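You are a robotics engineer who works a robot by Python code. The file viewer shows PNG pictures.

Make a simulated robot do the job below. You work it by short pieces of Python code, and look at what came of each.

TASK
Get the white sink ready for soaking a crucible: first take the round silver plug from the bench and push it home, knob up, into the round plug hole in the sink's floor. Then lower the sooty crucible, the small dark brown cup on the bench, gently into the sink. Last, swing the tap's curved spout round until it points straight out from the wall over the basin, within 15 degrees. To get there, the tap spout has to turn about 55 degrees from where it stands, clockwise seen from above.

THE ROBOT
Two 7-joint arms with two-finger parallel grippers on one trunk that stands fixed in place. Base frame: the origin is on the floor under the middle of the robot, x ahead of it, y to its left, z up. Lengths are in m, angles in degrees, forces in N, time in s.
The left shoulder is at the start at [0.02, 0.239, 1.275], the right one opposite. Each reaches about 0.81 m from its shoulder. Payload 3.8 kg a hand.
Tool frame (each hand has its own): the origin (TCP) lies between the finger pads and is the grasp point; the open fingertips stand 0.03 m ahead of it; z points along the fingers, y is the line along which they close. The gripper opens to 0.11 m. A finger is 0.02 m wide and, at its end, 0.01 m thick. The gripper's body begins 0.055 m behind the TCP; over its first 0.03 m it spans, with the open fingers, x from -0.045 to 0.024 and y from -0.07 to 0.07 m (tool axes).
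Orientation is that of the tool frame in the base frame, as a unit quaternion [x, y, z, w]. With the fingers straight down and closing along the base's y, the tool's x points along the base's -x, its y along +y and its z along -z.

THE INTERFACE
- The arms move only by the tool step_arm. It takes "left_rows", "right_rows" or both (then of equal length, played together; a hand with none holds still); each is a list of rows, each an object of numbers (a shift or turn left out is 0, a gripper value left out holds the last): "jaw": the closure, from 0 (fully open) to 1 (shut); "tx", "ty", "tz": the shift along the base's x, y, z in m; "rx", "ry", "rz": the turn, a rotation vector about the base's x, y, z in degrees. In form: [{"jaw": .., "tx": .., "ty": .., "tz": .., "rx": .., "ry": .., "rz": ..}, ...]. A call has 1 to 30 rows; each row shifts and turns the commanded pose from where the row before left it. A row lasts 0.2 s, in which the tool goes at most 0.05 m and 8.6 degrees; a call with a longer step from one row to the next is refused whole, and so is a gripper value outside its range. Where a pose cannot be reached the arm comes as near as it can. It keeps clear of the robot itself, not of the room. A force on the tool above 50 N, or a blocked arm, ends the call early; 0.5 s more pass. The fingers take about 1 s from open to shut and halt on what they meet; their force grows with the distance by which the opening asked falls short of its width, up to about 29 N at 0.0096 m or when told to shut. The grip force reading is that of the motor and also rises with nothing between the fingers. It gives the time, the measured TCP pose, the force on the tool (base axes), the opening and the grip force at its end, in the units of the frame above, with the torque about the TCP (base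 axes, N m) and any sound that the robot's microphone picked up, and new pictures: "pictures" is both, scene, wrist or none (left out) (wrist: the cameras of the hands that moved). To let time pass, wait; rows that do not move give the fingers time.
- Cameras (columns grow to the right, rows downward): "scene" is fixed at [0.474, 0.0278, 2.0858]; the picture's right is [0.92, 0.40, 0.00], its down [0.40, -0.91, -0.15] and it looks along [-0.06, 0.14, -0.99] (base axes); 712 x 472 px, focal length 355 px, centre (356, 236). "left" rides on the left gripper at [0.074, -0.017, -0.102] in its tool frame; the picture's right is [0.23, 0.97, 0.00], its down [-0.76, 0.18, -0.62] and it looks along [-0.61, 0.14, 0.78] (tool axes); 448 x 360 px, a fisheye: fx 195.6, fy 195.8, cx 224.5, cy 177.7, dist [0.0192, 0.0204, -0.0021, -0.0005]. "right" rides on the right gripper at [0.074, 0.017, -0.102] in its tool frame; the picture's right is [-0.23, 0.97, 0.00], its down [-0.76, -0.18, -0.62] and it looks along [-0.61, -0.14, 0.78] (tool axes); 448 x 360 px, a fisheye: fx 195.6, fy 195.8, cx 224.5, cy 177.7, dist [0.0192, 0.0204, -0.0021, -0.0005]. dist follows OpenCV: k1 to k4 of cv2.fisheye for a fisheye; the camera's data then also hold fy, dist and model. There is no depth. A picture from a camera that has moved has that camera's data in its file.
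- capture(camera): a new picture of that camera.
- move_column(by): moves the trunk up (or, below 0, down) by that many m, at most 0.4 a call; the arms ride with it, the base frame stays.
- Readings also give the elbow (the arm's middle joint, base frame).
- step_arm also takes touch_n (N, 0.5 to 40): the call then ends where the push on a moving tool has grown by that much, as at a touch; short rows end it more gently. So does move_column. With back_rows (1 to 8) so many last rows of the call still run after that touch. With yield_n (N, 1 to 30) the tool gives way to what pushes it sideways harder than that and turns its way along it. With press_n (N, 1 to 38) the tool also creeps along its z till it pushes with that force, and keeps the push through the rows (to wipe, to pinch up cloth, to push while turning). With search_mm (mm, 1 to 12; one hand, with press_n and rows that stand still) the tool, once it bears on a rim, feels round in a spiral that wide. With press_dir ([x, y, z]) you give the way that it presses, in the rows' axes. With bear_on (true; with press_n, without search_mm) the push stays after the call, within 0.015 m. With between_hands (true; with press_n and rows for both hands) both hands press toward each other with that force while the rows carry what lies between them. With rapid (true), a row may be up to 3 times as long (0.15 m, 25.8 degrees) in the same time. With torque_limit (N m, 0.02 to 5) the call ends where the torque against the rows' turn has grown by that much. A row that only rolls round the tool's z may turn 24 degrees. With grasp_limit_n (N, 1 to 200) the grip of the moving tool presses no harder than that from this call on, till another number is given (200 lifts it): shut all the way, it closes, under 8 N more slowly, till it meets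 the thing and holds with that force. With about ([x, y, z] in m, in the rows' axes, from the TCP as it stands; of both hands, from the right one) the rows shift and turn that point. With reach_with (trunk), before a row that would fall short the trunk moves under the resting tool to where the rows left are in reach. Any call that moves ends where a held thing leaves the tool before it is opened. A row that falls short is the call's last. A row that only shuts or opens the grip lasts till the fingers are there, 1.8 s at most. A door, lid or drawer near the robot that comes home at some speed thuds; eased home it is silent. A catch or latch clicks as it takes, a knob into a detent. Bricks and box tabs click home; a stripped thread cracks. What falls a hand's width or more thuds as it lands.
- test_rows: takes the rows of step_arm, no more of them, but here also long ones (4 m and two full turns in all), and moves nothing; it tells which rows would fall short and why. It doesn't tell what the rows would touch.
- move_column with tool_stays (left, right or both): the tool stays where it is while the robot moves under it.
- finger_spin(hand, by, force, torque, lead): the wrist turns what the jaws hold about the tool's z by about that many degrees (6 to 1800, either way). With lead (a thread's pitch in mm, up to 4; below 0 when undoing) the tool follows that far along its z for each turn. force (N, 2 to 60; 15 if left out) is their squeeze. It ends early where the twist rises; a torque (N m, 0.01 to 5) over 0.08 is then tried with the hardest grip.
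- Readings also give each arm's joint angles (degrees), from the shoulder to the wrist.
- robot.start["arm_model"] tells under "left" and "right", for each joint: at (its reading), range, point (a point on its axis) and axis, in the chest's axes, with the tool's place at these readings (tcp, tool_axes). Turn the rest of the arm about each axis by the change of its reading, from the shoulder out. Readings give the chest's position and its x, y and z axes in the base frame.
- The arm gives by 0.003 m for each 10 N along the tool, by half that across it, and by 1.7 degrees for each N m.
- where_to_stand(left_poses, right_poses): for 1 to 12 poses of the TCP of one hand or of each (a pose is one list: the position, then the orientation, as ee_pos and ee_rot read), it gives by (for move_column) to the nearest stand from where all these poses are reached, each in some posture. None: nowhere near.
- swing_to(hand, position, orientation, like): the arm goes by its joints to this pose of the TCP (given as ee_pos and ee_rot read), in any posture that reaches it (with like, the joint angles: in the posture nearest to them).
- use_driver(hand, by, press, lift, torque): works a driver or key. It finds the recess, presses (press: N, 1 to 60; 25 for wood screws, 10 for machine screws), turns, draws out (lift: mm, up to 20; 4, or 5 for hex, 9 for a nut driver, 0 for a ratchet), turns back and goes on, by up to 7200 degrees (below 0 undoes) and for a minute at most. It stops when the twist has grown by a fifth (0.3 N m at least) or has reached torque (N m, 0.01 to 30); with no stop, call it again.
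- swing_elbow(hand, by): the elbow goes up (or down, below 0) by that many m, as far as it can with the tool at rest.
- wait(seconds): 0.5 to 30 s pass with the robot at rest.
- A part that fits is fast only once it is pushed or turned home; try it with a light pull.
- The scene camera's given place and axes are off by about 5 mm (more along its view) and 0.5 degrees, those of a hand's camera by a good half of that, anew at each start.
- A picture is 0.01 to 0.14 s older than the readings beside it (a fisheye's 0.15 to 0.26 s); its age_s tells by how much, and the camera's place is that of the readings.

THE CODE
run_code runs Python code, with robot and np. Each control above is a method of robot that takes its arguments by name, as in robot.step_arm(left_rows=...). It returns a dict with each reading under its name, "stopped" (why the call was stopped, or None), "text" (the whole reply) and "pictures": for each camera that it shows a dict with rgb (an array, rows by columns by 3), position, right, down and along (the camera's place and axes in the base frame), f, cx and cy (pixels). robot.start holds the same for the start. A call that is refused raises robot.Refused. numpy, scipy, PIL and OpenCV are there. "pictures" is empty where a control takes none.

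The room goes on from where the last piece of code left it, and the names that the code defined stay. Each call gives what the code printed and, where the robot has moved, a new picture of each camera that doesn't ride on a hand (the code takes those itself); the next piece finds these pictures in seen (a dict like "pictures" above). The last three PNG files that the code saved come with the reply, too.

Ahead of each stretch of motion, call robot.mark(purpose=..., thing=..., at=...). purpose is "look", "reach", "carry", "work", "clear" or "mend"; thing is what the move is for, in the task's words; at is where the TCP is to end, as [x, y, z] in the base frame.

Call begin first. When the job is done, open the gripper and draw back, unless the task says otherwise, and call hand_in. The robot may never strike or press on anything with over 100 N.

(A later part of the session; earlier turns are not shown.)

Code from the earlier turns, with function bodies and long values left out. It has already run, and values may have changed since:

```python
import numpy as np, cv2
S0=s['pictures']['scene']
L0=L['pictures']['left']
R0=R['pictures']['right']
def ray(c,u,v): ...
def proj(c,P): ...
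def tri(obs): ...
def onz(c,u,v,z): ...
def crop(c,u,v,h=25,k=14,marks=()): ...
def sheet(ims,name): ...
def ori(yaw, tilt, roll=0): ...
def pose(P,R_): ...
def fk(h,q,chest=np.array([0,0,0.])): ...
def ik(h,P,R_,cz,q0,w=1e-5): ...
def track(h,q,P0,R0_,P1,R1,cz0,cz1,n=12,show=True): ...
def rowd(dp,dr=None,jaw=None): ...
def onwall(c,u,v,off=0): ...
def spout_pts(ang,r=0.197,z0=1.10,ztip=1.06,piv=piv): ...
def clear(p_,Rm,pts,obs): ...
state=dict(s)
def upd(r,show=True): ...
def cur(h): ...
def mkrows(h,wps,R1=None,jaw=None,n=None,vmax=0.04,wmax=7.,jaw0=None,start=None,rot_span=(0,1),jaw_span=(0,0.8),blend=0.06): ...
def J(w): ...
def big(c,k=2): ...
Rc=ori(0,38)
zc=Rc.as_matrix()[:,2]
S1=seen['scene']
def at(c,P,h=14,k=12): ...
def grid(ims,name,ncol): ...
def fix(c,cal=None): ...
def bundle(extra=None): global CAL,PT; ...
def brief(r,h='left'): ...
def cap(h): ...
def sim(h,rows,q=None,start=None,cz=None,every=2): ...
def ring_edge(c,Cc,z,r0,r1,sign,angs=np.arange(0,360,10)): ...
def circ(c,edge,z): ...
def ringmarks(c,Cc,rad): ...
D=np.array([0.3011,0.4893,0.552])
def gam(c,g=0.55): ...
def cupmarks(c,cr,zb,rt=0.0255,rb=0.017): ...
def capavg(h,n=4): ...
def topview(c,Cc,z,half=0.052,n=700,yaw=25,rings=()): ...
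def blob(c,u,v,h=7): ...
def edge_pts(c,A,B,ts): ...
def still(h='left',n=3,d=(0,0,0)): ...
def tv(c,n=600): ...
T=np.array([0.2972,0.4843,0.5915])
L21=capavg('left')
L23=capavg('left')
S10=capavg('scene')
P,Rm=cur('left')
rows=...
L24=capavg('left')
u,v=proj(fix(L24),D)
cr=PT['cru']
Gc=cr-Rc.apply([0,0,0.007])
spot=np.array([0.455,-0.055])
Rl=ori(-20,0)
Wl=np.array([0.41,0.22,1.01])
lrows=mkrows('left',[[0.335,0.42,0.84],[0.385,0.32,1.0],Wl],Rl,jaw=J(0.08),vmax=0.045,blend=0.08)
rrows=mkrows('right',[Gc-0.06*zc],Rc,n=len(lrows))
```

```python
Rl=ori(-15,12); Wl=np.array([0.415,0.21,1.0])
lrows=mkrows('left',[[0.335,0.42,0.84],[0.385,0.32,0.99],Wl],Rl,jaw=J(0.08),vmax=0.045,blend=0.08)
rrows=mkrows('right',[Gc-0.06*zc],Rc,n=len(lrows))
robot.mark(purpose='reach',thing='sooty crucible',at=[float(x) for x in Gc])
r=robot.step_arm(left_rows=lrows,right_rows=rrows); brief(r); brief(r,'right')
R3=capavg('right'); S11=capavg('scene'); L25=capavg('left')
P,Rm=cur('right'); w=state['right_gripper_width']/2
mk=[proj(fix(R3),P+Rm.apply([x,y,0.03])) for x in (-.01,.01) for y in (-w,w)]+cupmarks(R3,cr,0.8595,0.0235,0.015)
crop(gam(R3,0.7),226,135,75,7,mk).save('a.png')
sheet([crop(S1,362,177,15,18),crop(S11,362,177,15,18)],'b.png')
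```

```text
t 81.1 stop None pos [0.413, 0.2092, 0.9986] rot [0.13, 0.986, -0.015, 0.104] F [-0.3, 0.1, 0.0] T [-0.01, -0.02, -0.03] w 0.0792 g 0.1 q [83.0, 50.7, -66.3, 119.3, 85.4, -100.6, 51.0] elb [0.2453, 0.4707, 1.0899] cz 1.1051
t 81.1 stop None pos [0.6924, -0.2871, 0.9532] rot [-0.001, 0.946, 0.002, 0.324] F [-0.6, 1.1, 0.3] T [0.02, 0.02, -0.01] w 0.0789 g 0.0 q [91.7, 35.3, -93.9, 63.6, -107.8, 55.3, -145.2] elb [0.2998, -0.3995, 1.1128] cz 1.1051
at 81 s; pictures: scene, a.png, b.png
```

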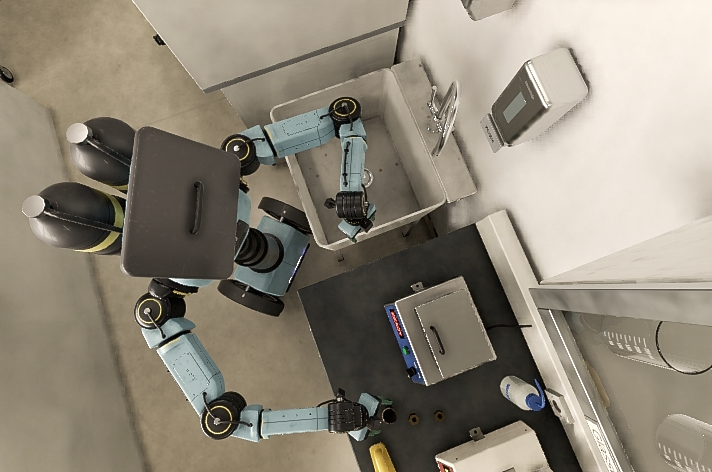

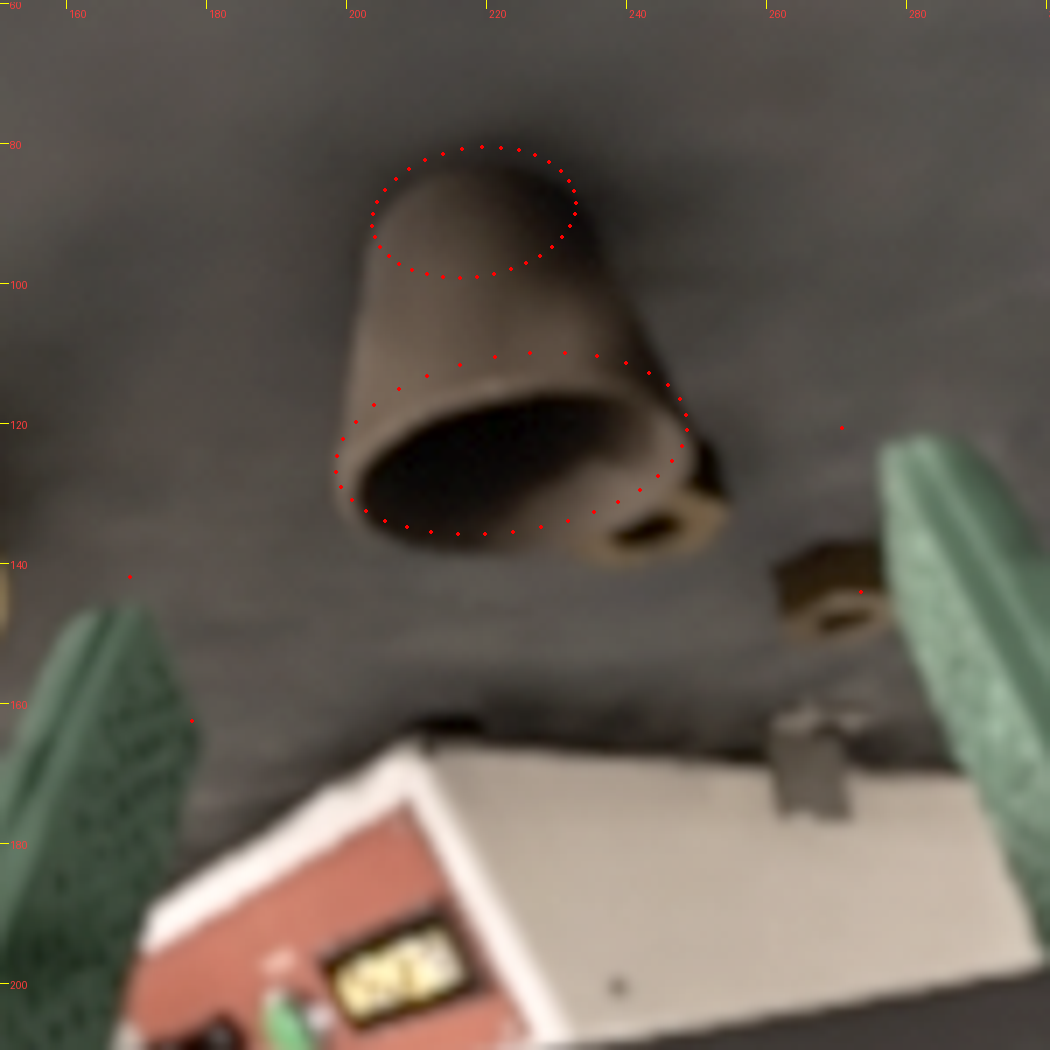

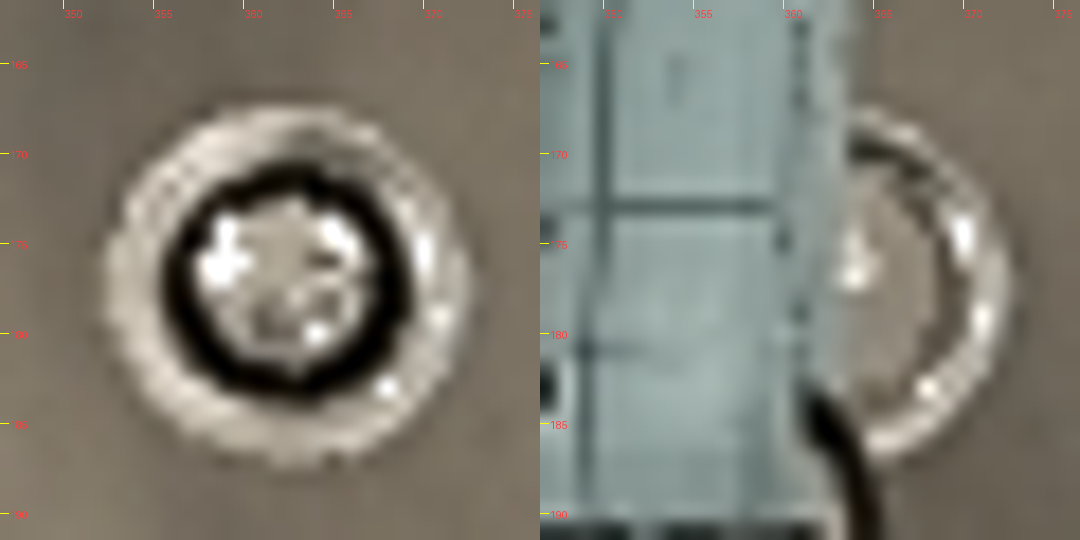

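```python
Gc=cr-Rc.apply([-0.002,0,0.007])+[0,-0.0012,0]
r=brief(robot.step_arm(right_rows=mkrows('right',[Gc],Rc,vmax=0.02)+[rowd([0,0,0]),{'jaw':1.0}],grasp_limit_n=12),'right')
R4=capavg('right'); crop(gam(R4,0.7),226,145,75,6).save('a.png')
Pc,Rcg=cur('right')
Rs=ori(15,38); ct=Rcg.inv().apply(cr-Pc); ct[1]=0; print(ct)
Ps=np.r_[spot,cr[2]]-Rs.apply(ct); print(Ps)
rows=mkrows('right',[Pc+[-0.015,0,0.05],[0.56,-0.2,0.97],Ps+[0,0,0.055],Ps+[0,0,0.01]],Rs,vmax=0.04,rot_span=(0.1,0.85))
sim('right',rows); print(robot.test_rows(right_rows=rows)['text'])
```

```text
t 84.9 stop None pos [0.7309, -0.2859, 0.9053] rot [0.002, 0.945, -0.001, 0.328] F [0.3, 0.4, 0.3] T [0.01, 0.04, 0.02] w 0.0452 g 11.3 q [86.1, 25.9, -92.8, 44.7, -105.0, 48.7, -154.3] elb [0.3236, -0.3513, 1.083] cz 1.1051
[-0.0003  0.      0.006 ]
[ 0.4513 -0.056   0.9053]
0 [ 0.728 -0.286  0.915] [  87.   27.  -93.   46. -105.   50. -154.] 0.0 elb [ 0.32 -0.36  1.09] rim 0.431 tap 0.689
2 [ 0.702 -0.277  0.952] [  91.   33.  -94.   61. -108.   55. -146.] 0.0 elb [ 0.31 -0.39  1.11] rim 0.429 tap 0.672
4 [ 0.633 -0.24   0.963] [  94.   42.  -95.   85. -114.   60. -133.] 0.0 elb [ 0.28 -0.43  1.12] rim 0.372 tap 0.629
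6 [ 0.567 -0.198  0.968] [  95.   46.  -95.  103. -118.   65. -123.] 0.0 elb [ 0.27 -0.45  1.12] rim 0.306 tap 0.588
8 [ 0.514 -0.14   0.966] [  95.   43.  -95.  114. -121.   70. -113.] 0.0 elb [ 0.28 -0.44  1.13] rim 0.24 tap 0.538
10 [ 0.467 -0.077  0.959] [  95.   35.  -95.  121. -124.   75. -104.] 0.0 elb [ 0.3  -0.4   1.13] rim 0.176 tap 0.489
12 [ 0.451 -0.056  0.925] [  91.   31.  -97.  122. -130.   76.  -98.] 0.0 elb [ 0.31 -0.38  1.11] rim 0.133 tap 0.476
13 [ 0.451 -0.056  0.915] [  90.   31.  -98.  122. -132.   76.  -97.] 0.0 elb [ 0.31 -0.38  1.1 ] rim 0.127 tap 0.477
every row is in reach
at 85 s; pictures: scene, a.png
```

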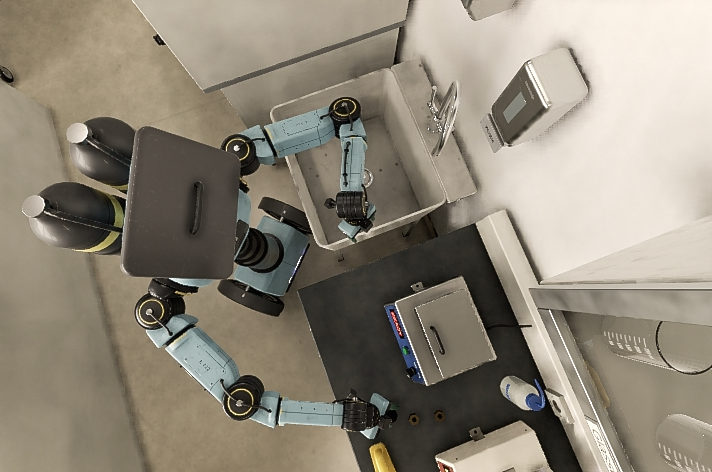

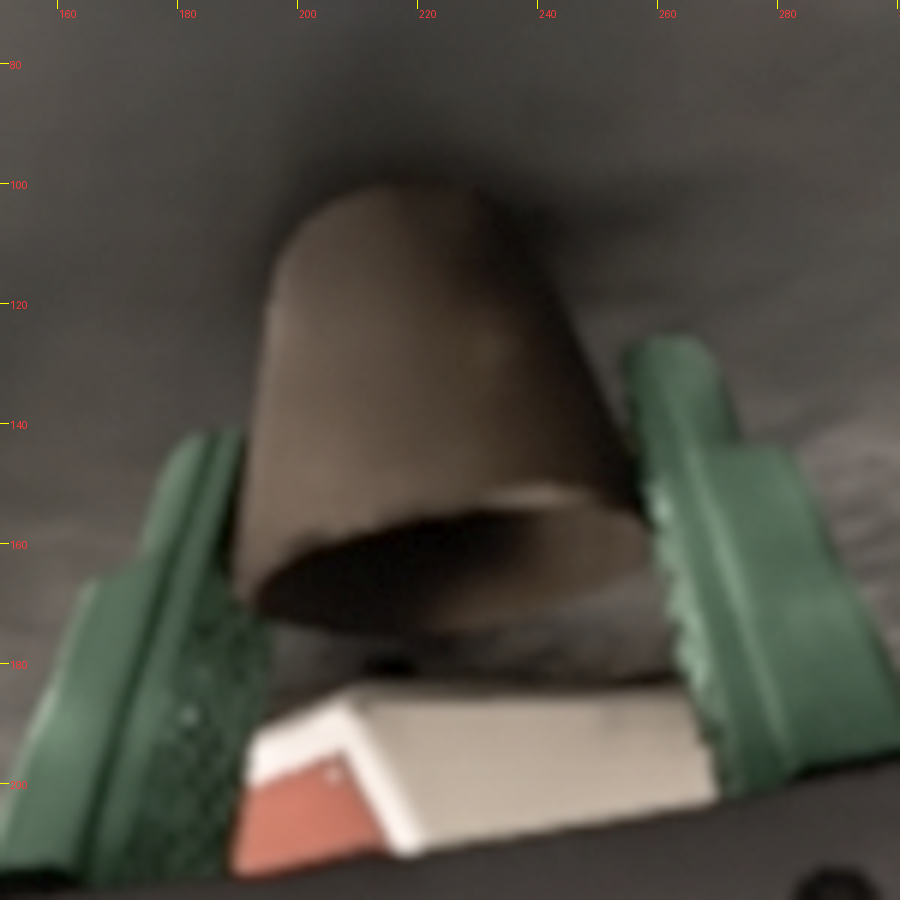

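```python
robot.mark(purpose='carry',thing='sooty crucible',at=[float(x) for x in Ps])
r=brief(robot.step_arm(right_rows=rows),'right')
R5=capavg('right'); sheet([crop(gam(c,0.7),226,145,60,6) for c in (R4,R5)],'a.png')
L26=capavg('left'); big(gam(L26,0.8)).save('left.png')
```

```text
t 88.1 stop None pos [0.45, -0.0537, 0.9153] rot [-0.125, 0.937, 0.041, 0.324] F [-0.1, -0.1, -0.3] T [-0.02, -0.01, 0.0] w 0.0452 g 10.3 q [90.9, 30.8, -98.8, 121.5, -131.9, 75.5, -96.7] elb [0.3104, -0.3775, 1.1056] cz 1.1057
at 88 s; pictures: scene, a.png, left.png
```

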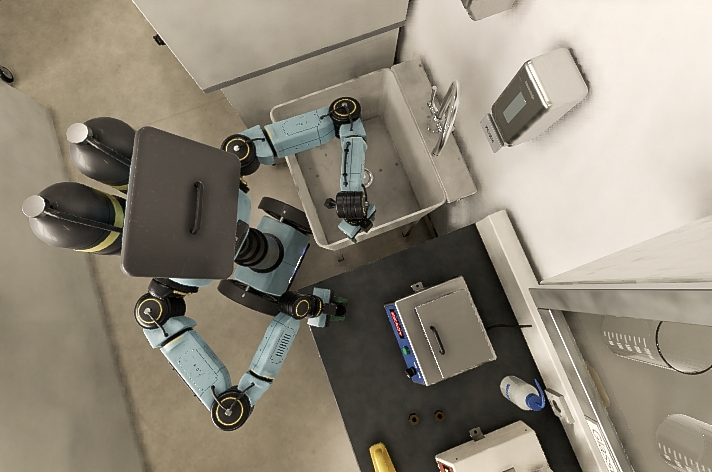

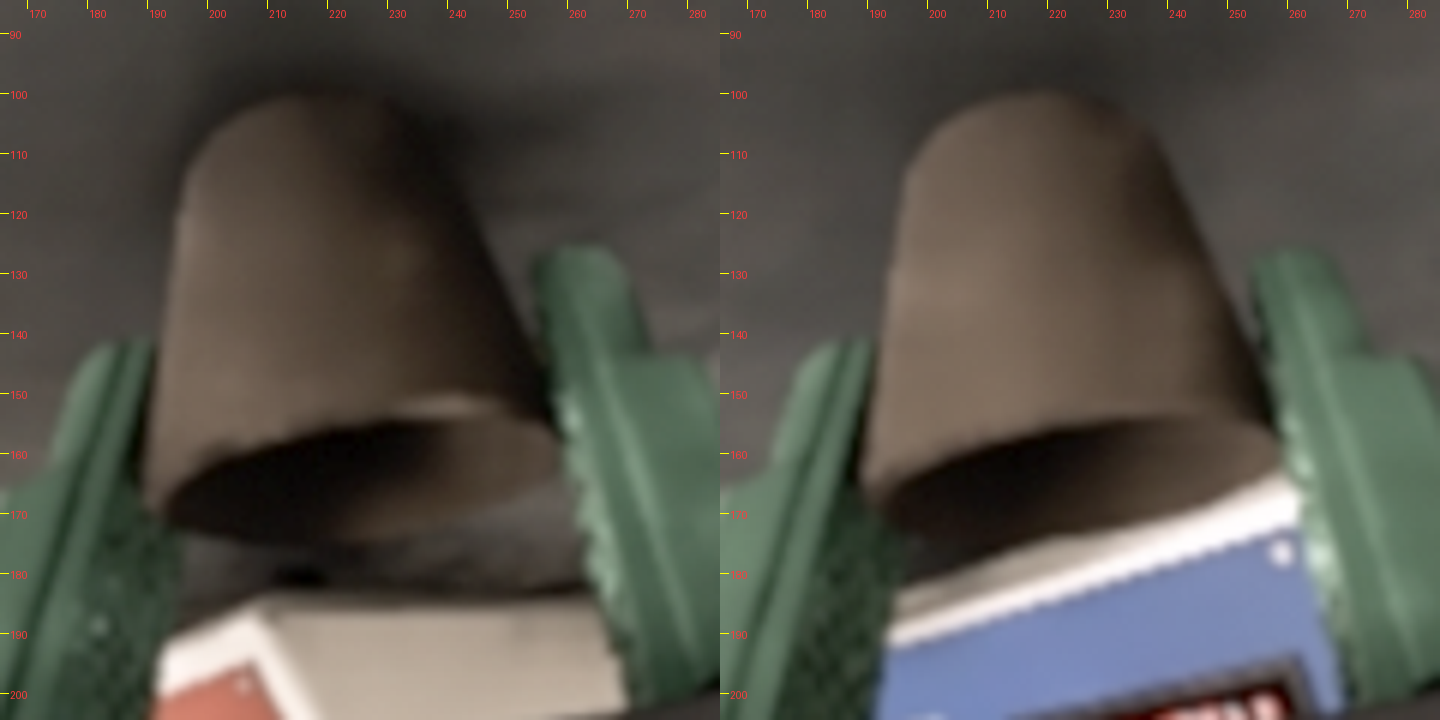

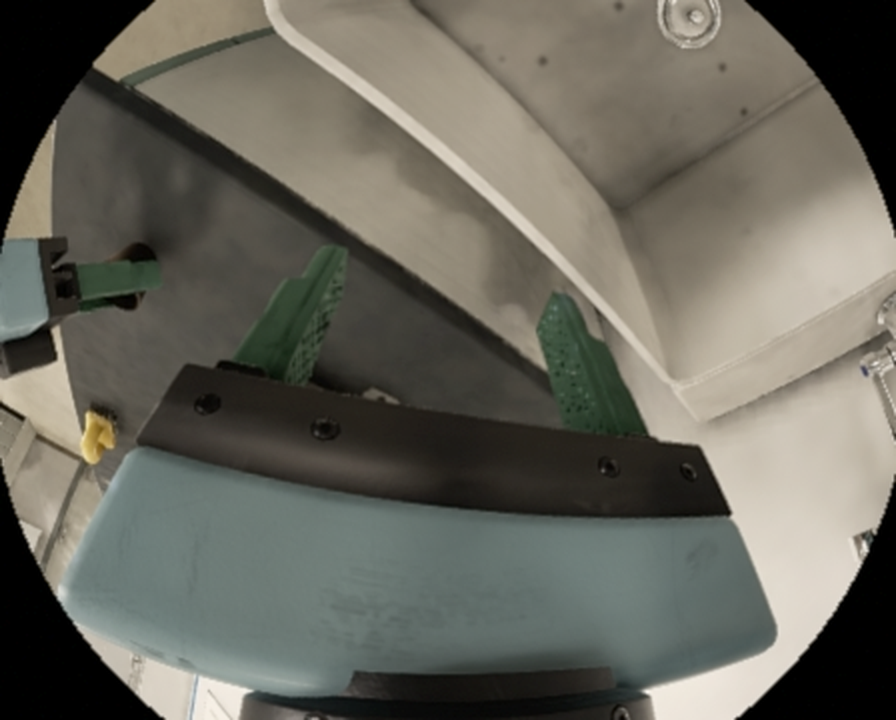

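```python
r=brief(robot.step_arm(right_rows=[rowd([0,0,-0.003])]*2+[rowd([0,0,-0.0015])]*4,touch_n=2.5),'right')
P,Rm=cur('right'); cup=P+Rm.apply(ct); print('cup',cup)
park=np.array([0.42,-0.35,1.03])
robot.mark(purpose='clear',thing='sooty crucible',at=[float(x) for x in park])
r=brief(robot.step_arm(right_rows=[{'jaw':J(0.075)}]),'right')
zs=Rs.as_matrix()[:,2]; zl=Rl.as_matrix()[:,2]
rrows=mkrows('right',[P-0.085*zs+[0.01,0,0.015],park],ori(5,30),vmax=0.045,rot_span=(0.25,1),blend=0.04)
Gl=np.r_[cup[:2],cr[2]]-Rl.apply([0,0,0.007])
lrows=[rowd([0,0,0])]*6+mkrows('left',[Gl-0.085*zl+[0,0.03,0.005],Gl-0.06*zl],Rl,vmax=0.04)
n=max(len(lrows),len(rrows)); lrows+=[rowd([0,0,0])]*(n-len(lrows)); rrows+=[rowd([0,0,0])]*(n-len(rrows))
pl=cur('left')[0].copy(); pr=cur('right')[0].copy()
for a,b in zip(lrows,rrows):
    pl+=[a['tx'],a['ty'],a['tz']]; pr+=[b['tx'],b['ty'],b['tz']]; print(np.round(pl,3),np.round(pr,3),round(np.linalg.norm(pl-pr),3))
print(robot.test_rows(left_rows=lrows,right_rows=rrows)['text'])
R6=capavg('right'); crop(gam(R6,0.7),226,145,60,6).save('a.png')
```

```text
t 90.0 stop stopped in row 6 (right hand): the force on the tool changed by as much as was asked; the commanded pose now lies on the row's line, as far along as the tool got pos [0.4505, -0.0554, 0.9059] rot [-0.125, 0.937, 0.041, 0.324] F [-0.3, -0.5, 1.4] T [0.0, -0.01, -0.02] w 0.0452 g 10.1 q [89.9, 31.1, -99.5, 121.4, -133.4, 75.0, -96.5] elb [0.3141, -0.3777, 1.1006] cz 1.1057
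  >> stopped in row 6 (right hand): the force on the tool changed by as much as was asked; the commanded pose now lies on the row's line, as far along as the tool got
cup [ 0.4543 -0.0544  0.9014]
t 90.5 stop None pos [0.4505, -0.0553, 0.9058] rot [-0.125, 0.937, 0.041, 0.324] F [-0.3, 0.2, -0.5] T [0.03, 0.0, 0.01] w 0.075 g 0.0 q [89.9, 31.1, -99.5, 121.5, -133.4, 75.0, -96.5] elb [0.3141, -0.3777, 1.1006] cz 1.1057
[0.413 0.209 0.998] [ 0.446 -0.057  0.915] 0.281
[0.413 0.209 0.998] [ 0.437 -0.06   0.933] 0.278
[0.413 0.209 0.998] [ 0.424 -0.065  0.96 ] 0.277
[0.413 0.209 0.998] [ 0.412 -0.089  0.988] 0.299
[0.413 0.209 0.998] [ 0.412 -0.129  0.997] 0.338
[0.413 0.209 0.998] [ 0.414 -0.169  1.003] 0.378
[0.414 0.2   0.998] [ 0.415 -0.209  1.009] 0.409
[0.416 0.18  0.998] [ 0.416 -0.249  1.015] 0.43
[0.419 0.152 0.998] [ 0.418 -0.29   1.021] 0.442
[0.423 0.113 0.997] [ 0.419 -0.32   1.025] 0.434
[0.426 0.075 0.997] [ 0.42  -0.34   1.028] 0.416
[0.43  0.036 0.996] [ 0.42 -0.35  1.03] 0.388
[ 0.434 -0.002  0.993] [ 0.42 -0.35  1.03] 0.35
[ 0.437 -0.029  0.985] [ 0.42 -0.35  1.03] 0.324
[ 0.44  -0.044  0.973] [ 0.42 -0.35  1.03] 0.312
[ 0.441 -0.051  0.966] [ 0.42 -0.35  1.03] 0.307
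every row is in reach
at 91 s; pictures: scene, a.png
```

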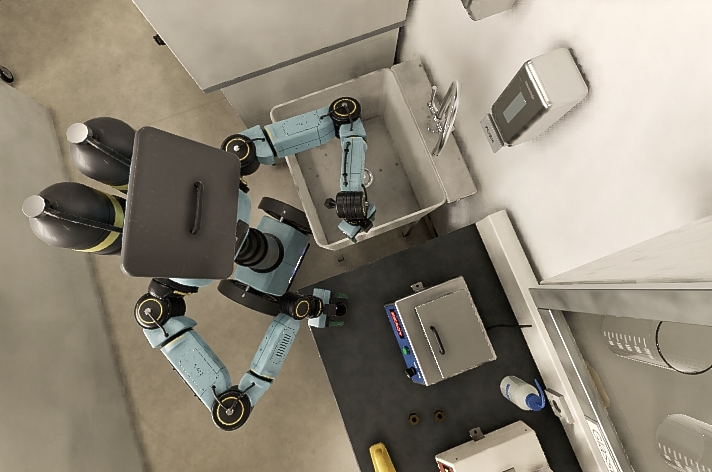

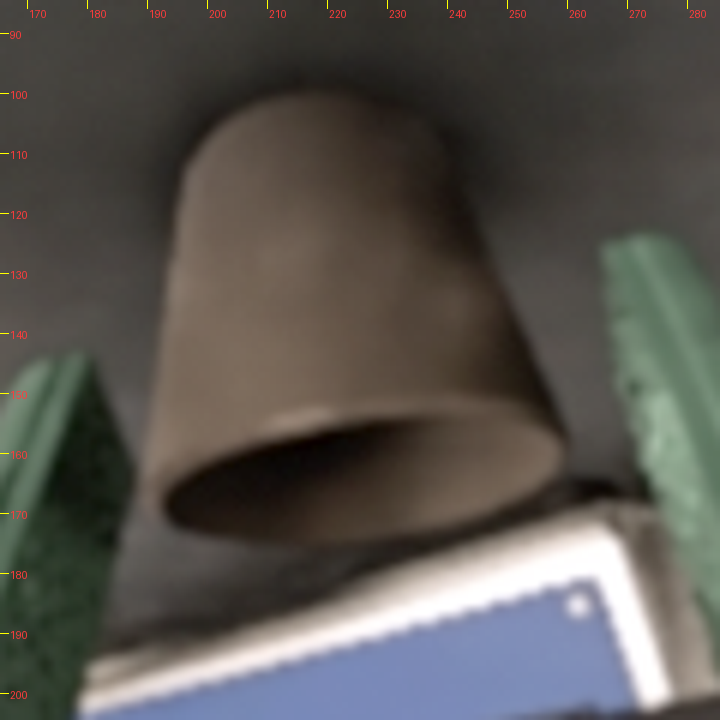

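```python
robot.mark(purpose='reach',thing='sooty crucible',at=[float(x) for x in Gl])
r=robot.step_arm(left_rows=lrows,right_rows=rrows); brief(r); brief(r,'right')
L27=capavg('left'); S12=capavg('scene')
P,Rm=cur('left'); w=state['left_gripper_width']/2
mk=[proj(fix(L27),P+Rm.apply([x,y,0.03])) for x in (-.01,.01) for y in (-w,w)]+cupmarks(L27,cup,0.8595,0.0235,0.015)
crop(gam(L27,0.7),226,135,70,7,mk).save('a.png')
sheet([crop(S1,362,177,15,18),crop(S12,362,177,15,18)],'b.png')
```

```text
t 94.1 stop None pos [0.4415, -0.0521, 0.9652] rot [0.129, 0.986, -0.012, 0.102] F [-0.7, 0.1, -0.4] T [-0.01, 0.03, 0.02] w 0.0792 g 0.2 q [87.6, 6.6, -79.4, 90.9, 76.7, -96.1, 67.3] elb [0.3458, 0.2474, 1.1009] cz 1.1081
t 94.1 stop None pos [0.4188, -0.3495, 1.0274] rot [-0.044, 0.965, 0.012, 0.258] F [-0.7, -0.5, -0.5] T [0.03, -0.02, -0.02] w 0.075 g 0.1 q [104.8, 79.6, -89.2, 125.2, -98.6, 78.4, -138.3] elb [0.1068, -0.5511, 1.13] cz 1.1081
at 94 s; pictures: scene, a.png, b.png
```

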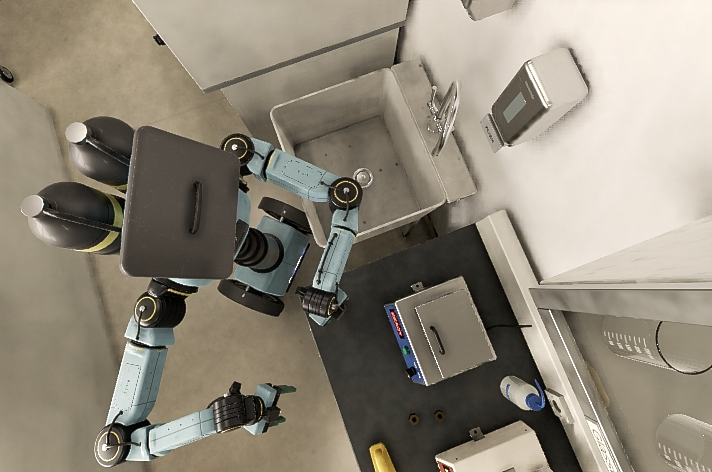

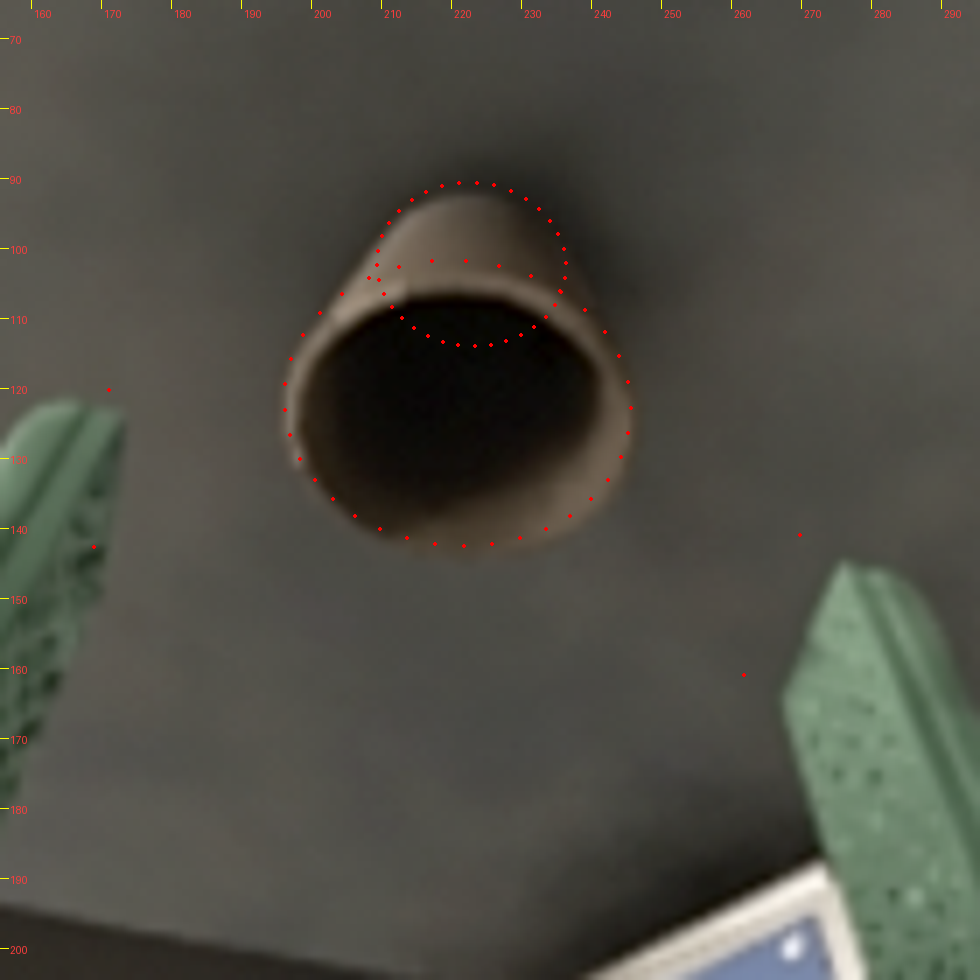

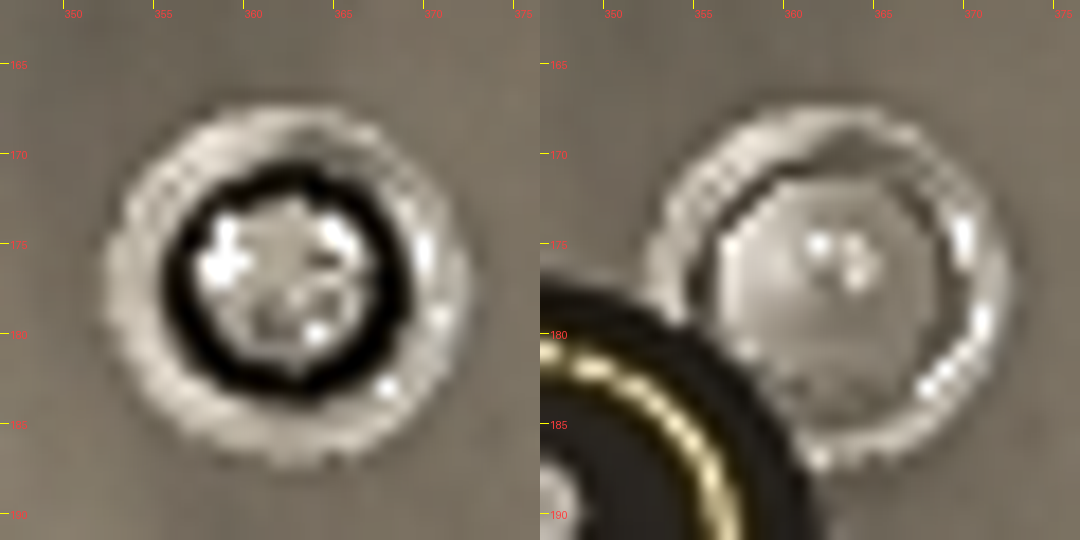

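```python
Gl2=Gl+Rl.apply([0,-0.002,0])
r=brief(robot.step_arm(left_rows=mkrows('left',[Gl2],Rl,vmax=0.02)+[rowd([0,0,0]),{'jaw':1.0}],grasp_limit_n=12))
L28=capavg('left'); crop(gam(L28,0.7),226,150,60,6).save('a.png')
Pl,Rlg=cur('left')
Pk=np.array([0.368,0.42,Pl[2]-0.3085])
rows=mkrows('left',[Pl+[-0.005,0.01,0.075],[0.40,0.33,0.985],[Pk[0],Pk[1],0.84],Pk+[0,0,0.018]],Rl,vmax=0.042,blend=0.08)
print(len(rows)); sim('left',rows); print(robot.test_rows(left_rows=rows)['text'])
```

```text
t 97.4 stop None pos [0.4509, -0.0529, 0.9083] rot [0.13, 0.986, -0.016, 0.104] F [-0.8, -0.4, 0.2] T [-0.01, 0.0, 0.0] w 0.0454 g 10.5 q [82.1, 6.7, -82.9, 89.4, 71.1, -90.8, 66.1] elb [0.3387, 0.2468, 1.0652] cz 1.1081
23
0 [ 0.45  -0.052  0.918] [ 83.   7. -82.  90.  72. -92.  66.] 0.0 elb [0.34 0.25 1.07] rim 0.145 tap 0.239
2 [ 0.446 -0.037  0.966] [ 87.   9. -79.  93.  76. -96.  66.] 0.0 elb [0.34 0.26 1.1 ] rim 0.16 tap 0.229
4 [0.436 0.04  0.984] [ 87.  22. -76. 105.  80. -98.  65.] 0.0 elb [0.33 0.33 1.1 ] rim 0.121 tap 0.186
6 [0.426 0.12  0.984] [ 86.  36. -74. 114.  82. -98.  60.] 0.0 elb [0.3  0.41 1.1 ] rim 0.085 tap 0.178
8 [0.416 0.201 0.984] [ 84.  51. -71. 120.  84. -97.  52.] 0.0 elb [0.25 0.47 1.09] rim 0.079 tap 0.193
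10 [0.406 0.281 0.982] [ 82.  64. -69. 121.  86. -94.  40.] 0.0 elb [0.18 0.52 1.1 ] rim 0.078 tap 0.14
12 [0.392 0.351 0.945] [ 77.  77. -71. 121.  85. -86.  29.] 0.0 elb [0.12 0.55 1.09] rim 0.078 tap 0.109
14 [0.377 0.394 0.878] [ 70.  84. -77. 120.  80. -74.  22.] 0.0 elb [0.08 0.56 1.09] rim 0.097 tap 0.127
16 [0.369 0.417 0.801] [ 62.  84. -83. 115.  74. -61.  19.] 0.0 elb [0.08 0.56 1.08] rim 0.111 tap 0.151
18 [0.368 0.42  0.719] [ 55.  78. -88. 107.  67. -50.  21.] 0.0 elb [0.1  0.55 1.05] rim 0.109 tap 0.19
20 [0.368 0.42  0.648] [ 49.  71. -91.  97.  63. -42.  22.] 0.0 elb [0.12 0.53 1.02] rim 0.108 tap 0.231
22 [0.368 0.42  0.618] [ 47.  67. -92.  92.  63. -38.  22.] 0.0 elb [0.13 0.53 1.  ] rim 0.109 tap 0.248
every row is in reach
at 97 s; pictures: scene, a.png
```

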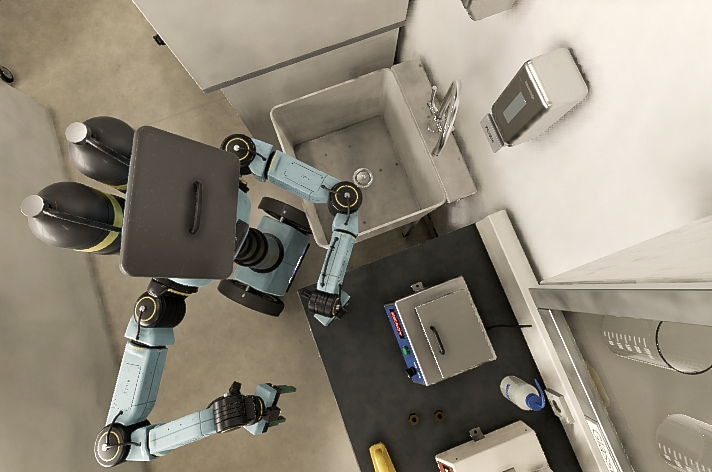

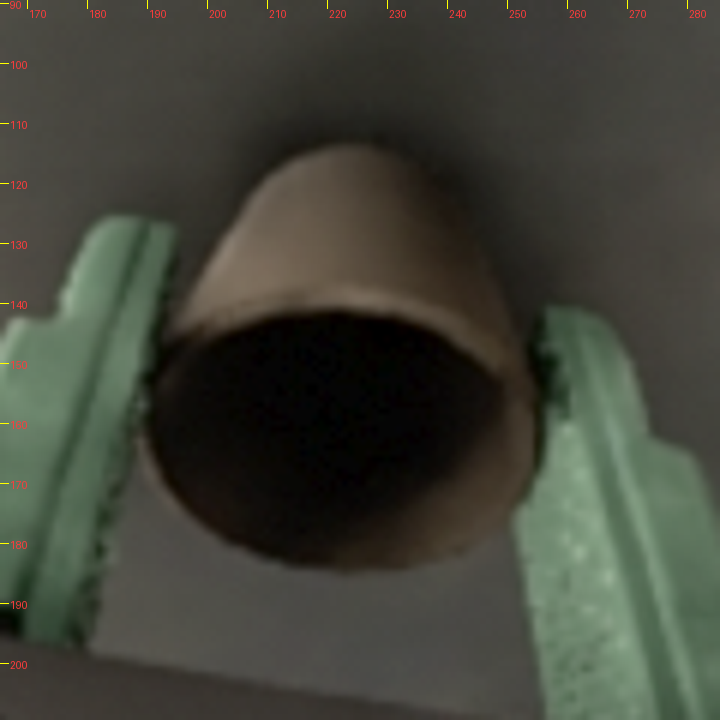

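```python
robot.mark(purpose='carry',thing='sooty crucible',at=[float(x) for x in Pk])
r=brief(robot.step_arm(left_rows=rows))
L29=capavg('left')
if r['stopped'] is None and r['left_gripper_width']>0.04:
    r=brief(robot.step_arm(left_rows=[rowd([0,0,-0.004])]*2+[rowd([0,0,-0.003])]+[rowd([0,0,-0.002])]*7,touch_n=2.5))
L30=capavg('left')
sheet([crop(gam(c,0.7),226,150,60,6) for c in (L29,L30)],'a.png'); big(L30).save('left.png')
print(Pl[2]-cur('left')[0][2])
```

```text
t 102.4 stop None pos [0.3687, 0.4167, 0.6175] rot [0.131, 0.986, -0.014, 0.103] F [0.7, 0.6, -0.6] T [0.0, 0.04, 0.03] w 0.0454 g 11.0 q [46.6, 67.7, -90.9, 92.5, 62.4, -39.3, 21.8] elb [0.1275, 0.5233, 1.0016] cz 1.1053
t 104.9 stop stopped in row 10 (left hand): the force on the tool changed by as much as was asked; the commanded pose now lies on the row's line, as far along as the tool got pos [0.3685, 0.4175, 0.5984] rot [0.131, 0.986, -0.014, 0.103] F [0.2, 0.3, 1.8] T [-0.04, -0.01, -0.02] w 0.0454 g 11.0 q [45.0, 65.2, -91.1, 88.7, 62.1, -37.1, 21.3] elb [0.1355, 0.5187, 0.9895] cz 1.1053
  >> stopped in row 10 (left hand): the force on the tool changed by as much as was asked; the commanded pose now lies on the row's line, as far along as the tool got
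0.30989999999999995
at 105 s; pictures: scene, a.png, left.png
```

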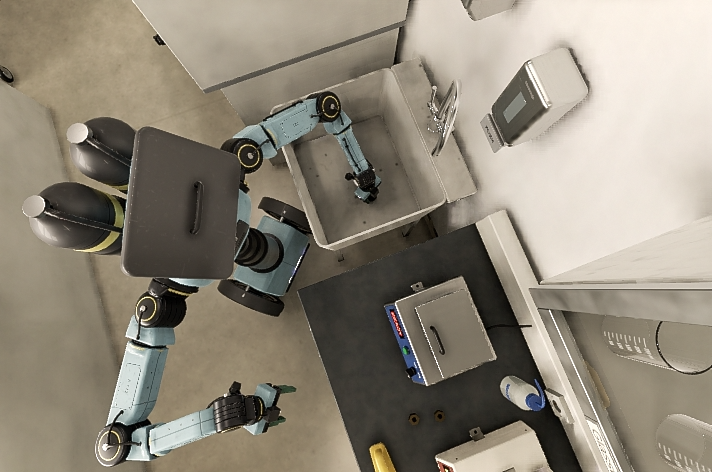

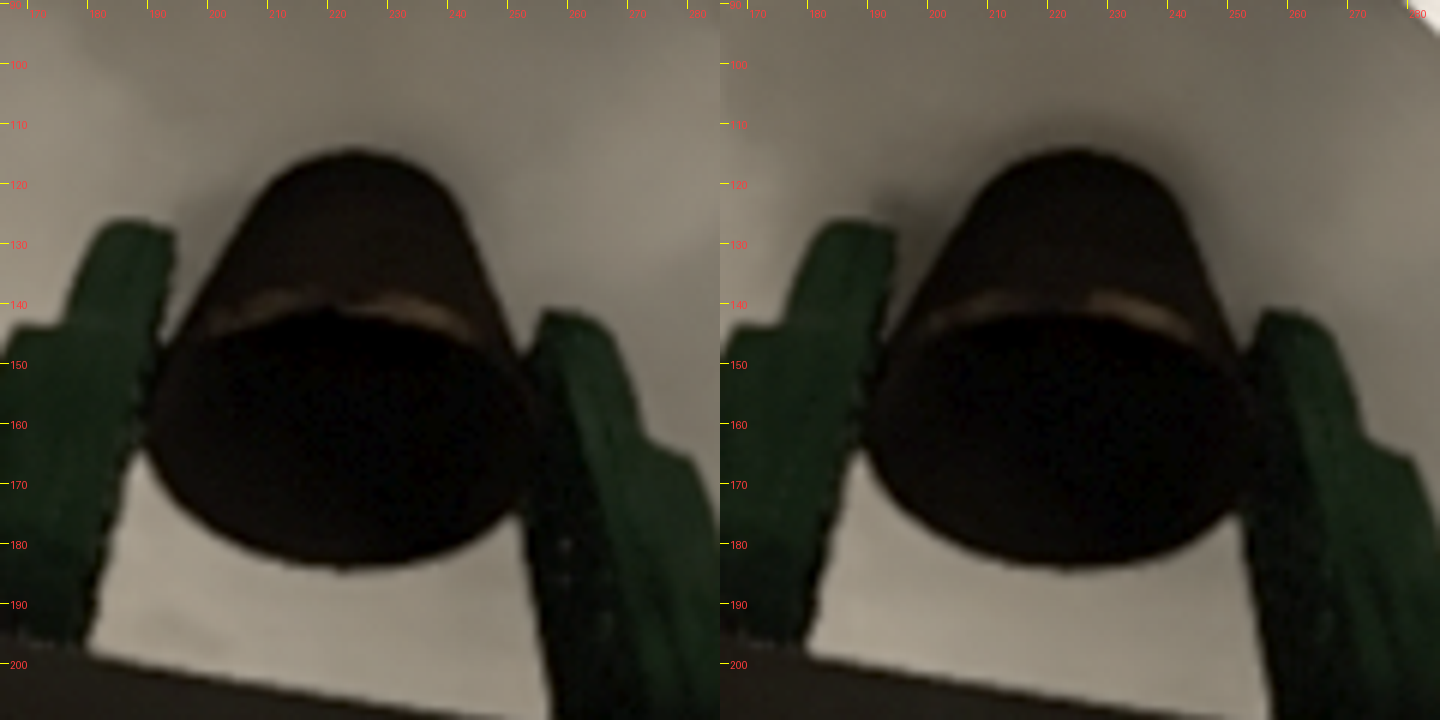

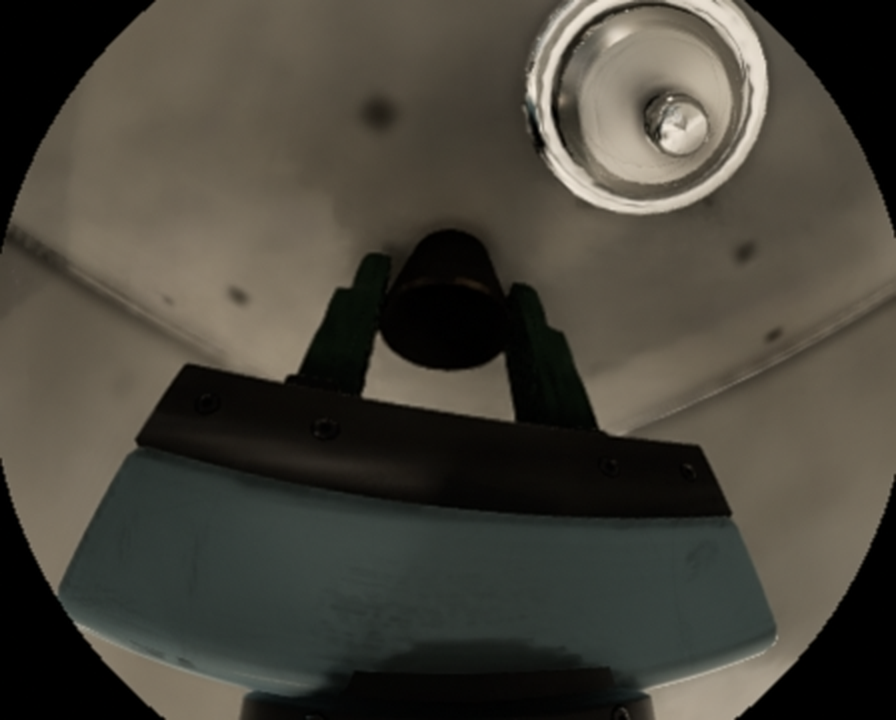

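```python
o=ring_edge(L30,D,0.551,0.040,0.050,-1,np.arange(-140,60,8)); cc=circ(fix(L30),o,0.551); print(cc,fix(L30)['position'])
sheet([topview(L30,cc[0],0.551,n=700,rings=(0.0,0.034,0.045)),crop(L30,322,55,66,5)],'a.png')
Sx=fix(S12)
tipP=PT['tip']; col=PT['collar']; foot=tri([(fix(S0),432.5,125.5),(fix(L0),311,154),(fix(R0),414.5,95.5)]); print(tipP,col,foot)
piv=np.array([0.493,0.682,0]); dd=tipP[:2]-piv[:2]; print(np.linalg.norm(dd),np.degrees(np.arctan2(dd[1],dd[0])))
SP=spout_pts(np.degrees(np.arctan2(dd[1],dd[0])),np.linalg.norm(dd),1.115,1.062,piv)
grid([crop(S12,440,118,45,7,[proj(Sx,x) for x in SP]),crop(L0,305,185,52,6,[proj(fix(L0),x) for x in SP]),crop(R0,405,120,45,7,[proj(fix(R0),x) for x in SP]),crop(L26,410,230,78,4,[proj(fix(L26),x) for x in SP])],'b.png',2)
for a,b,z in (((477,191),(419,57.5),0.862),((447,201),(390.5,67),0.862),((299,290),(358,470),0.86)):
    d=onz(Sx,*a,z)-onz(Sx,*b,z); print(np.degrees(np.arctan2(d[1],d[0])))
```

```text
(array([0.3042, 0.4916, 0.0452]), 0.00018) [0.2763 0.4282 0.6863]
[0.5231 0.4917 1.0671] [0.4949 0.683  0.935 ] (array([0.4874, 0.6748, 0.8691]), [array([0.1, 0.4]), array([0.2, 0.7]), array([-0. , -0.7])])
0.19269779164745537 -81.01053499197718
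-44.94676517092287
-44.872902238551795
134.14129318840654
at 105 s; pictures: a.png, b.png
```

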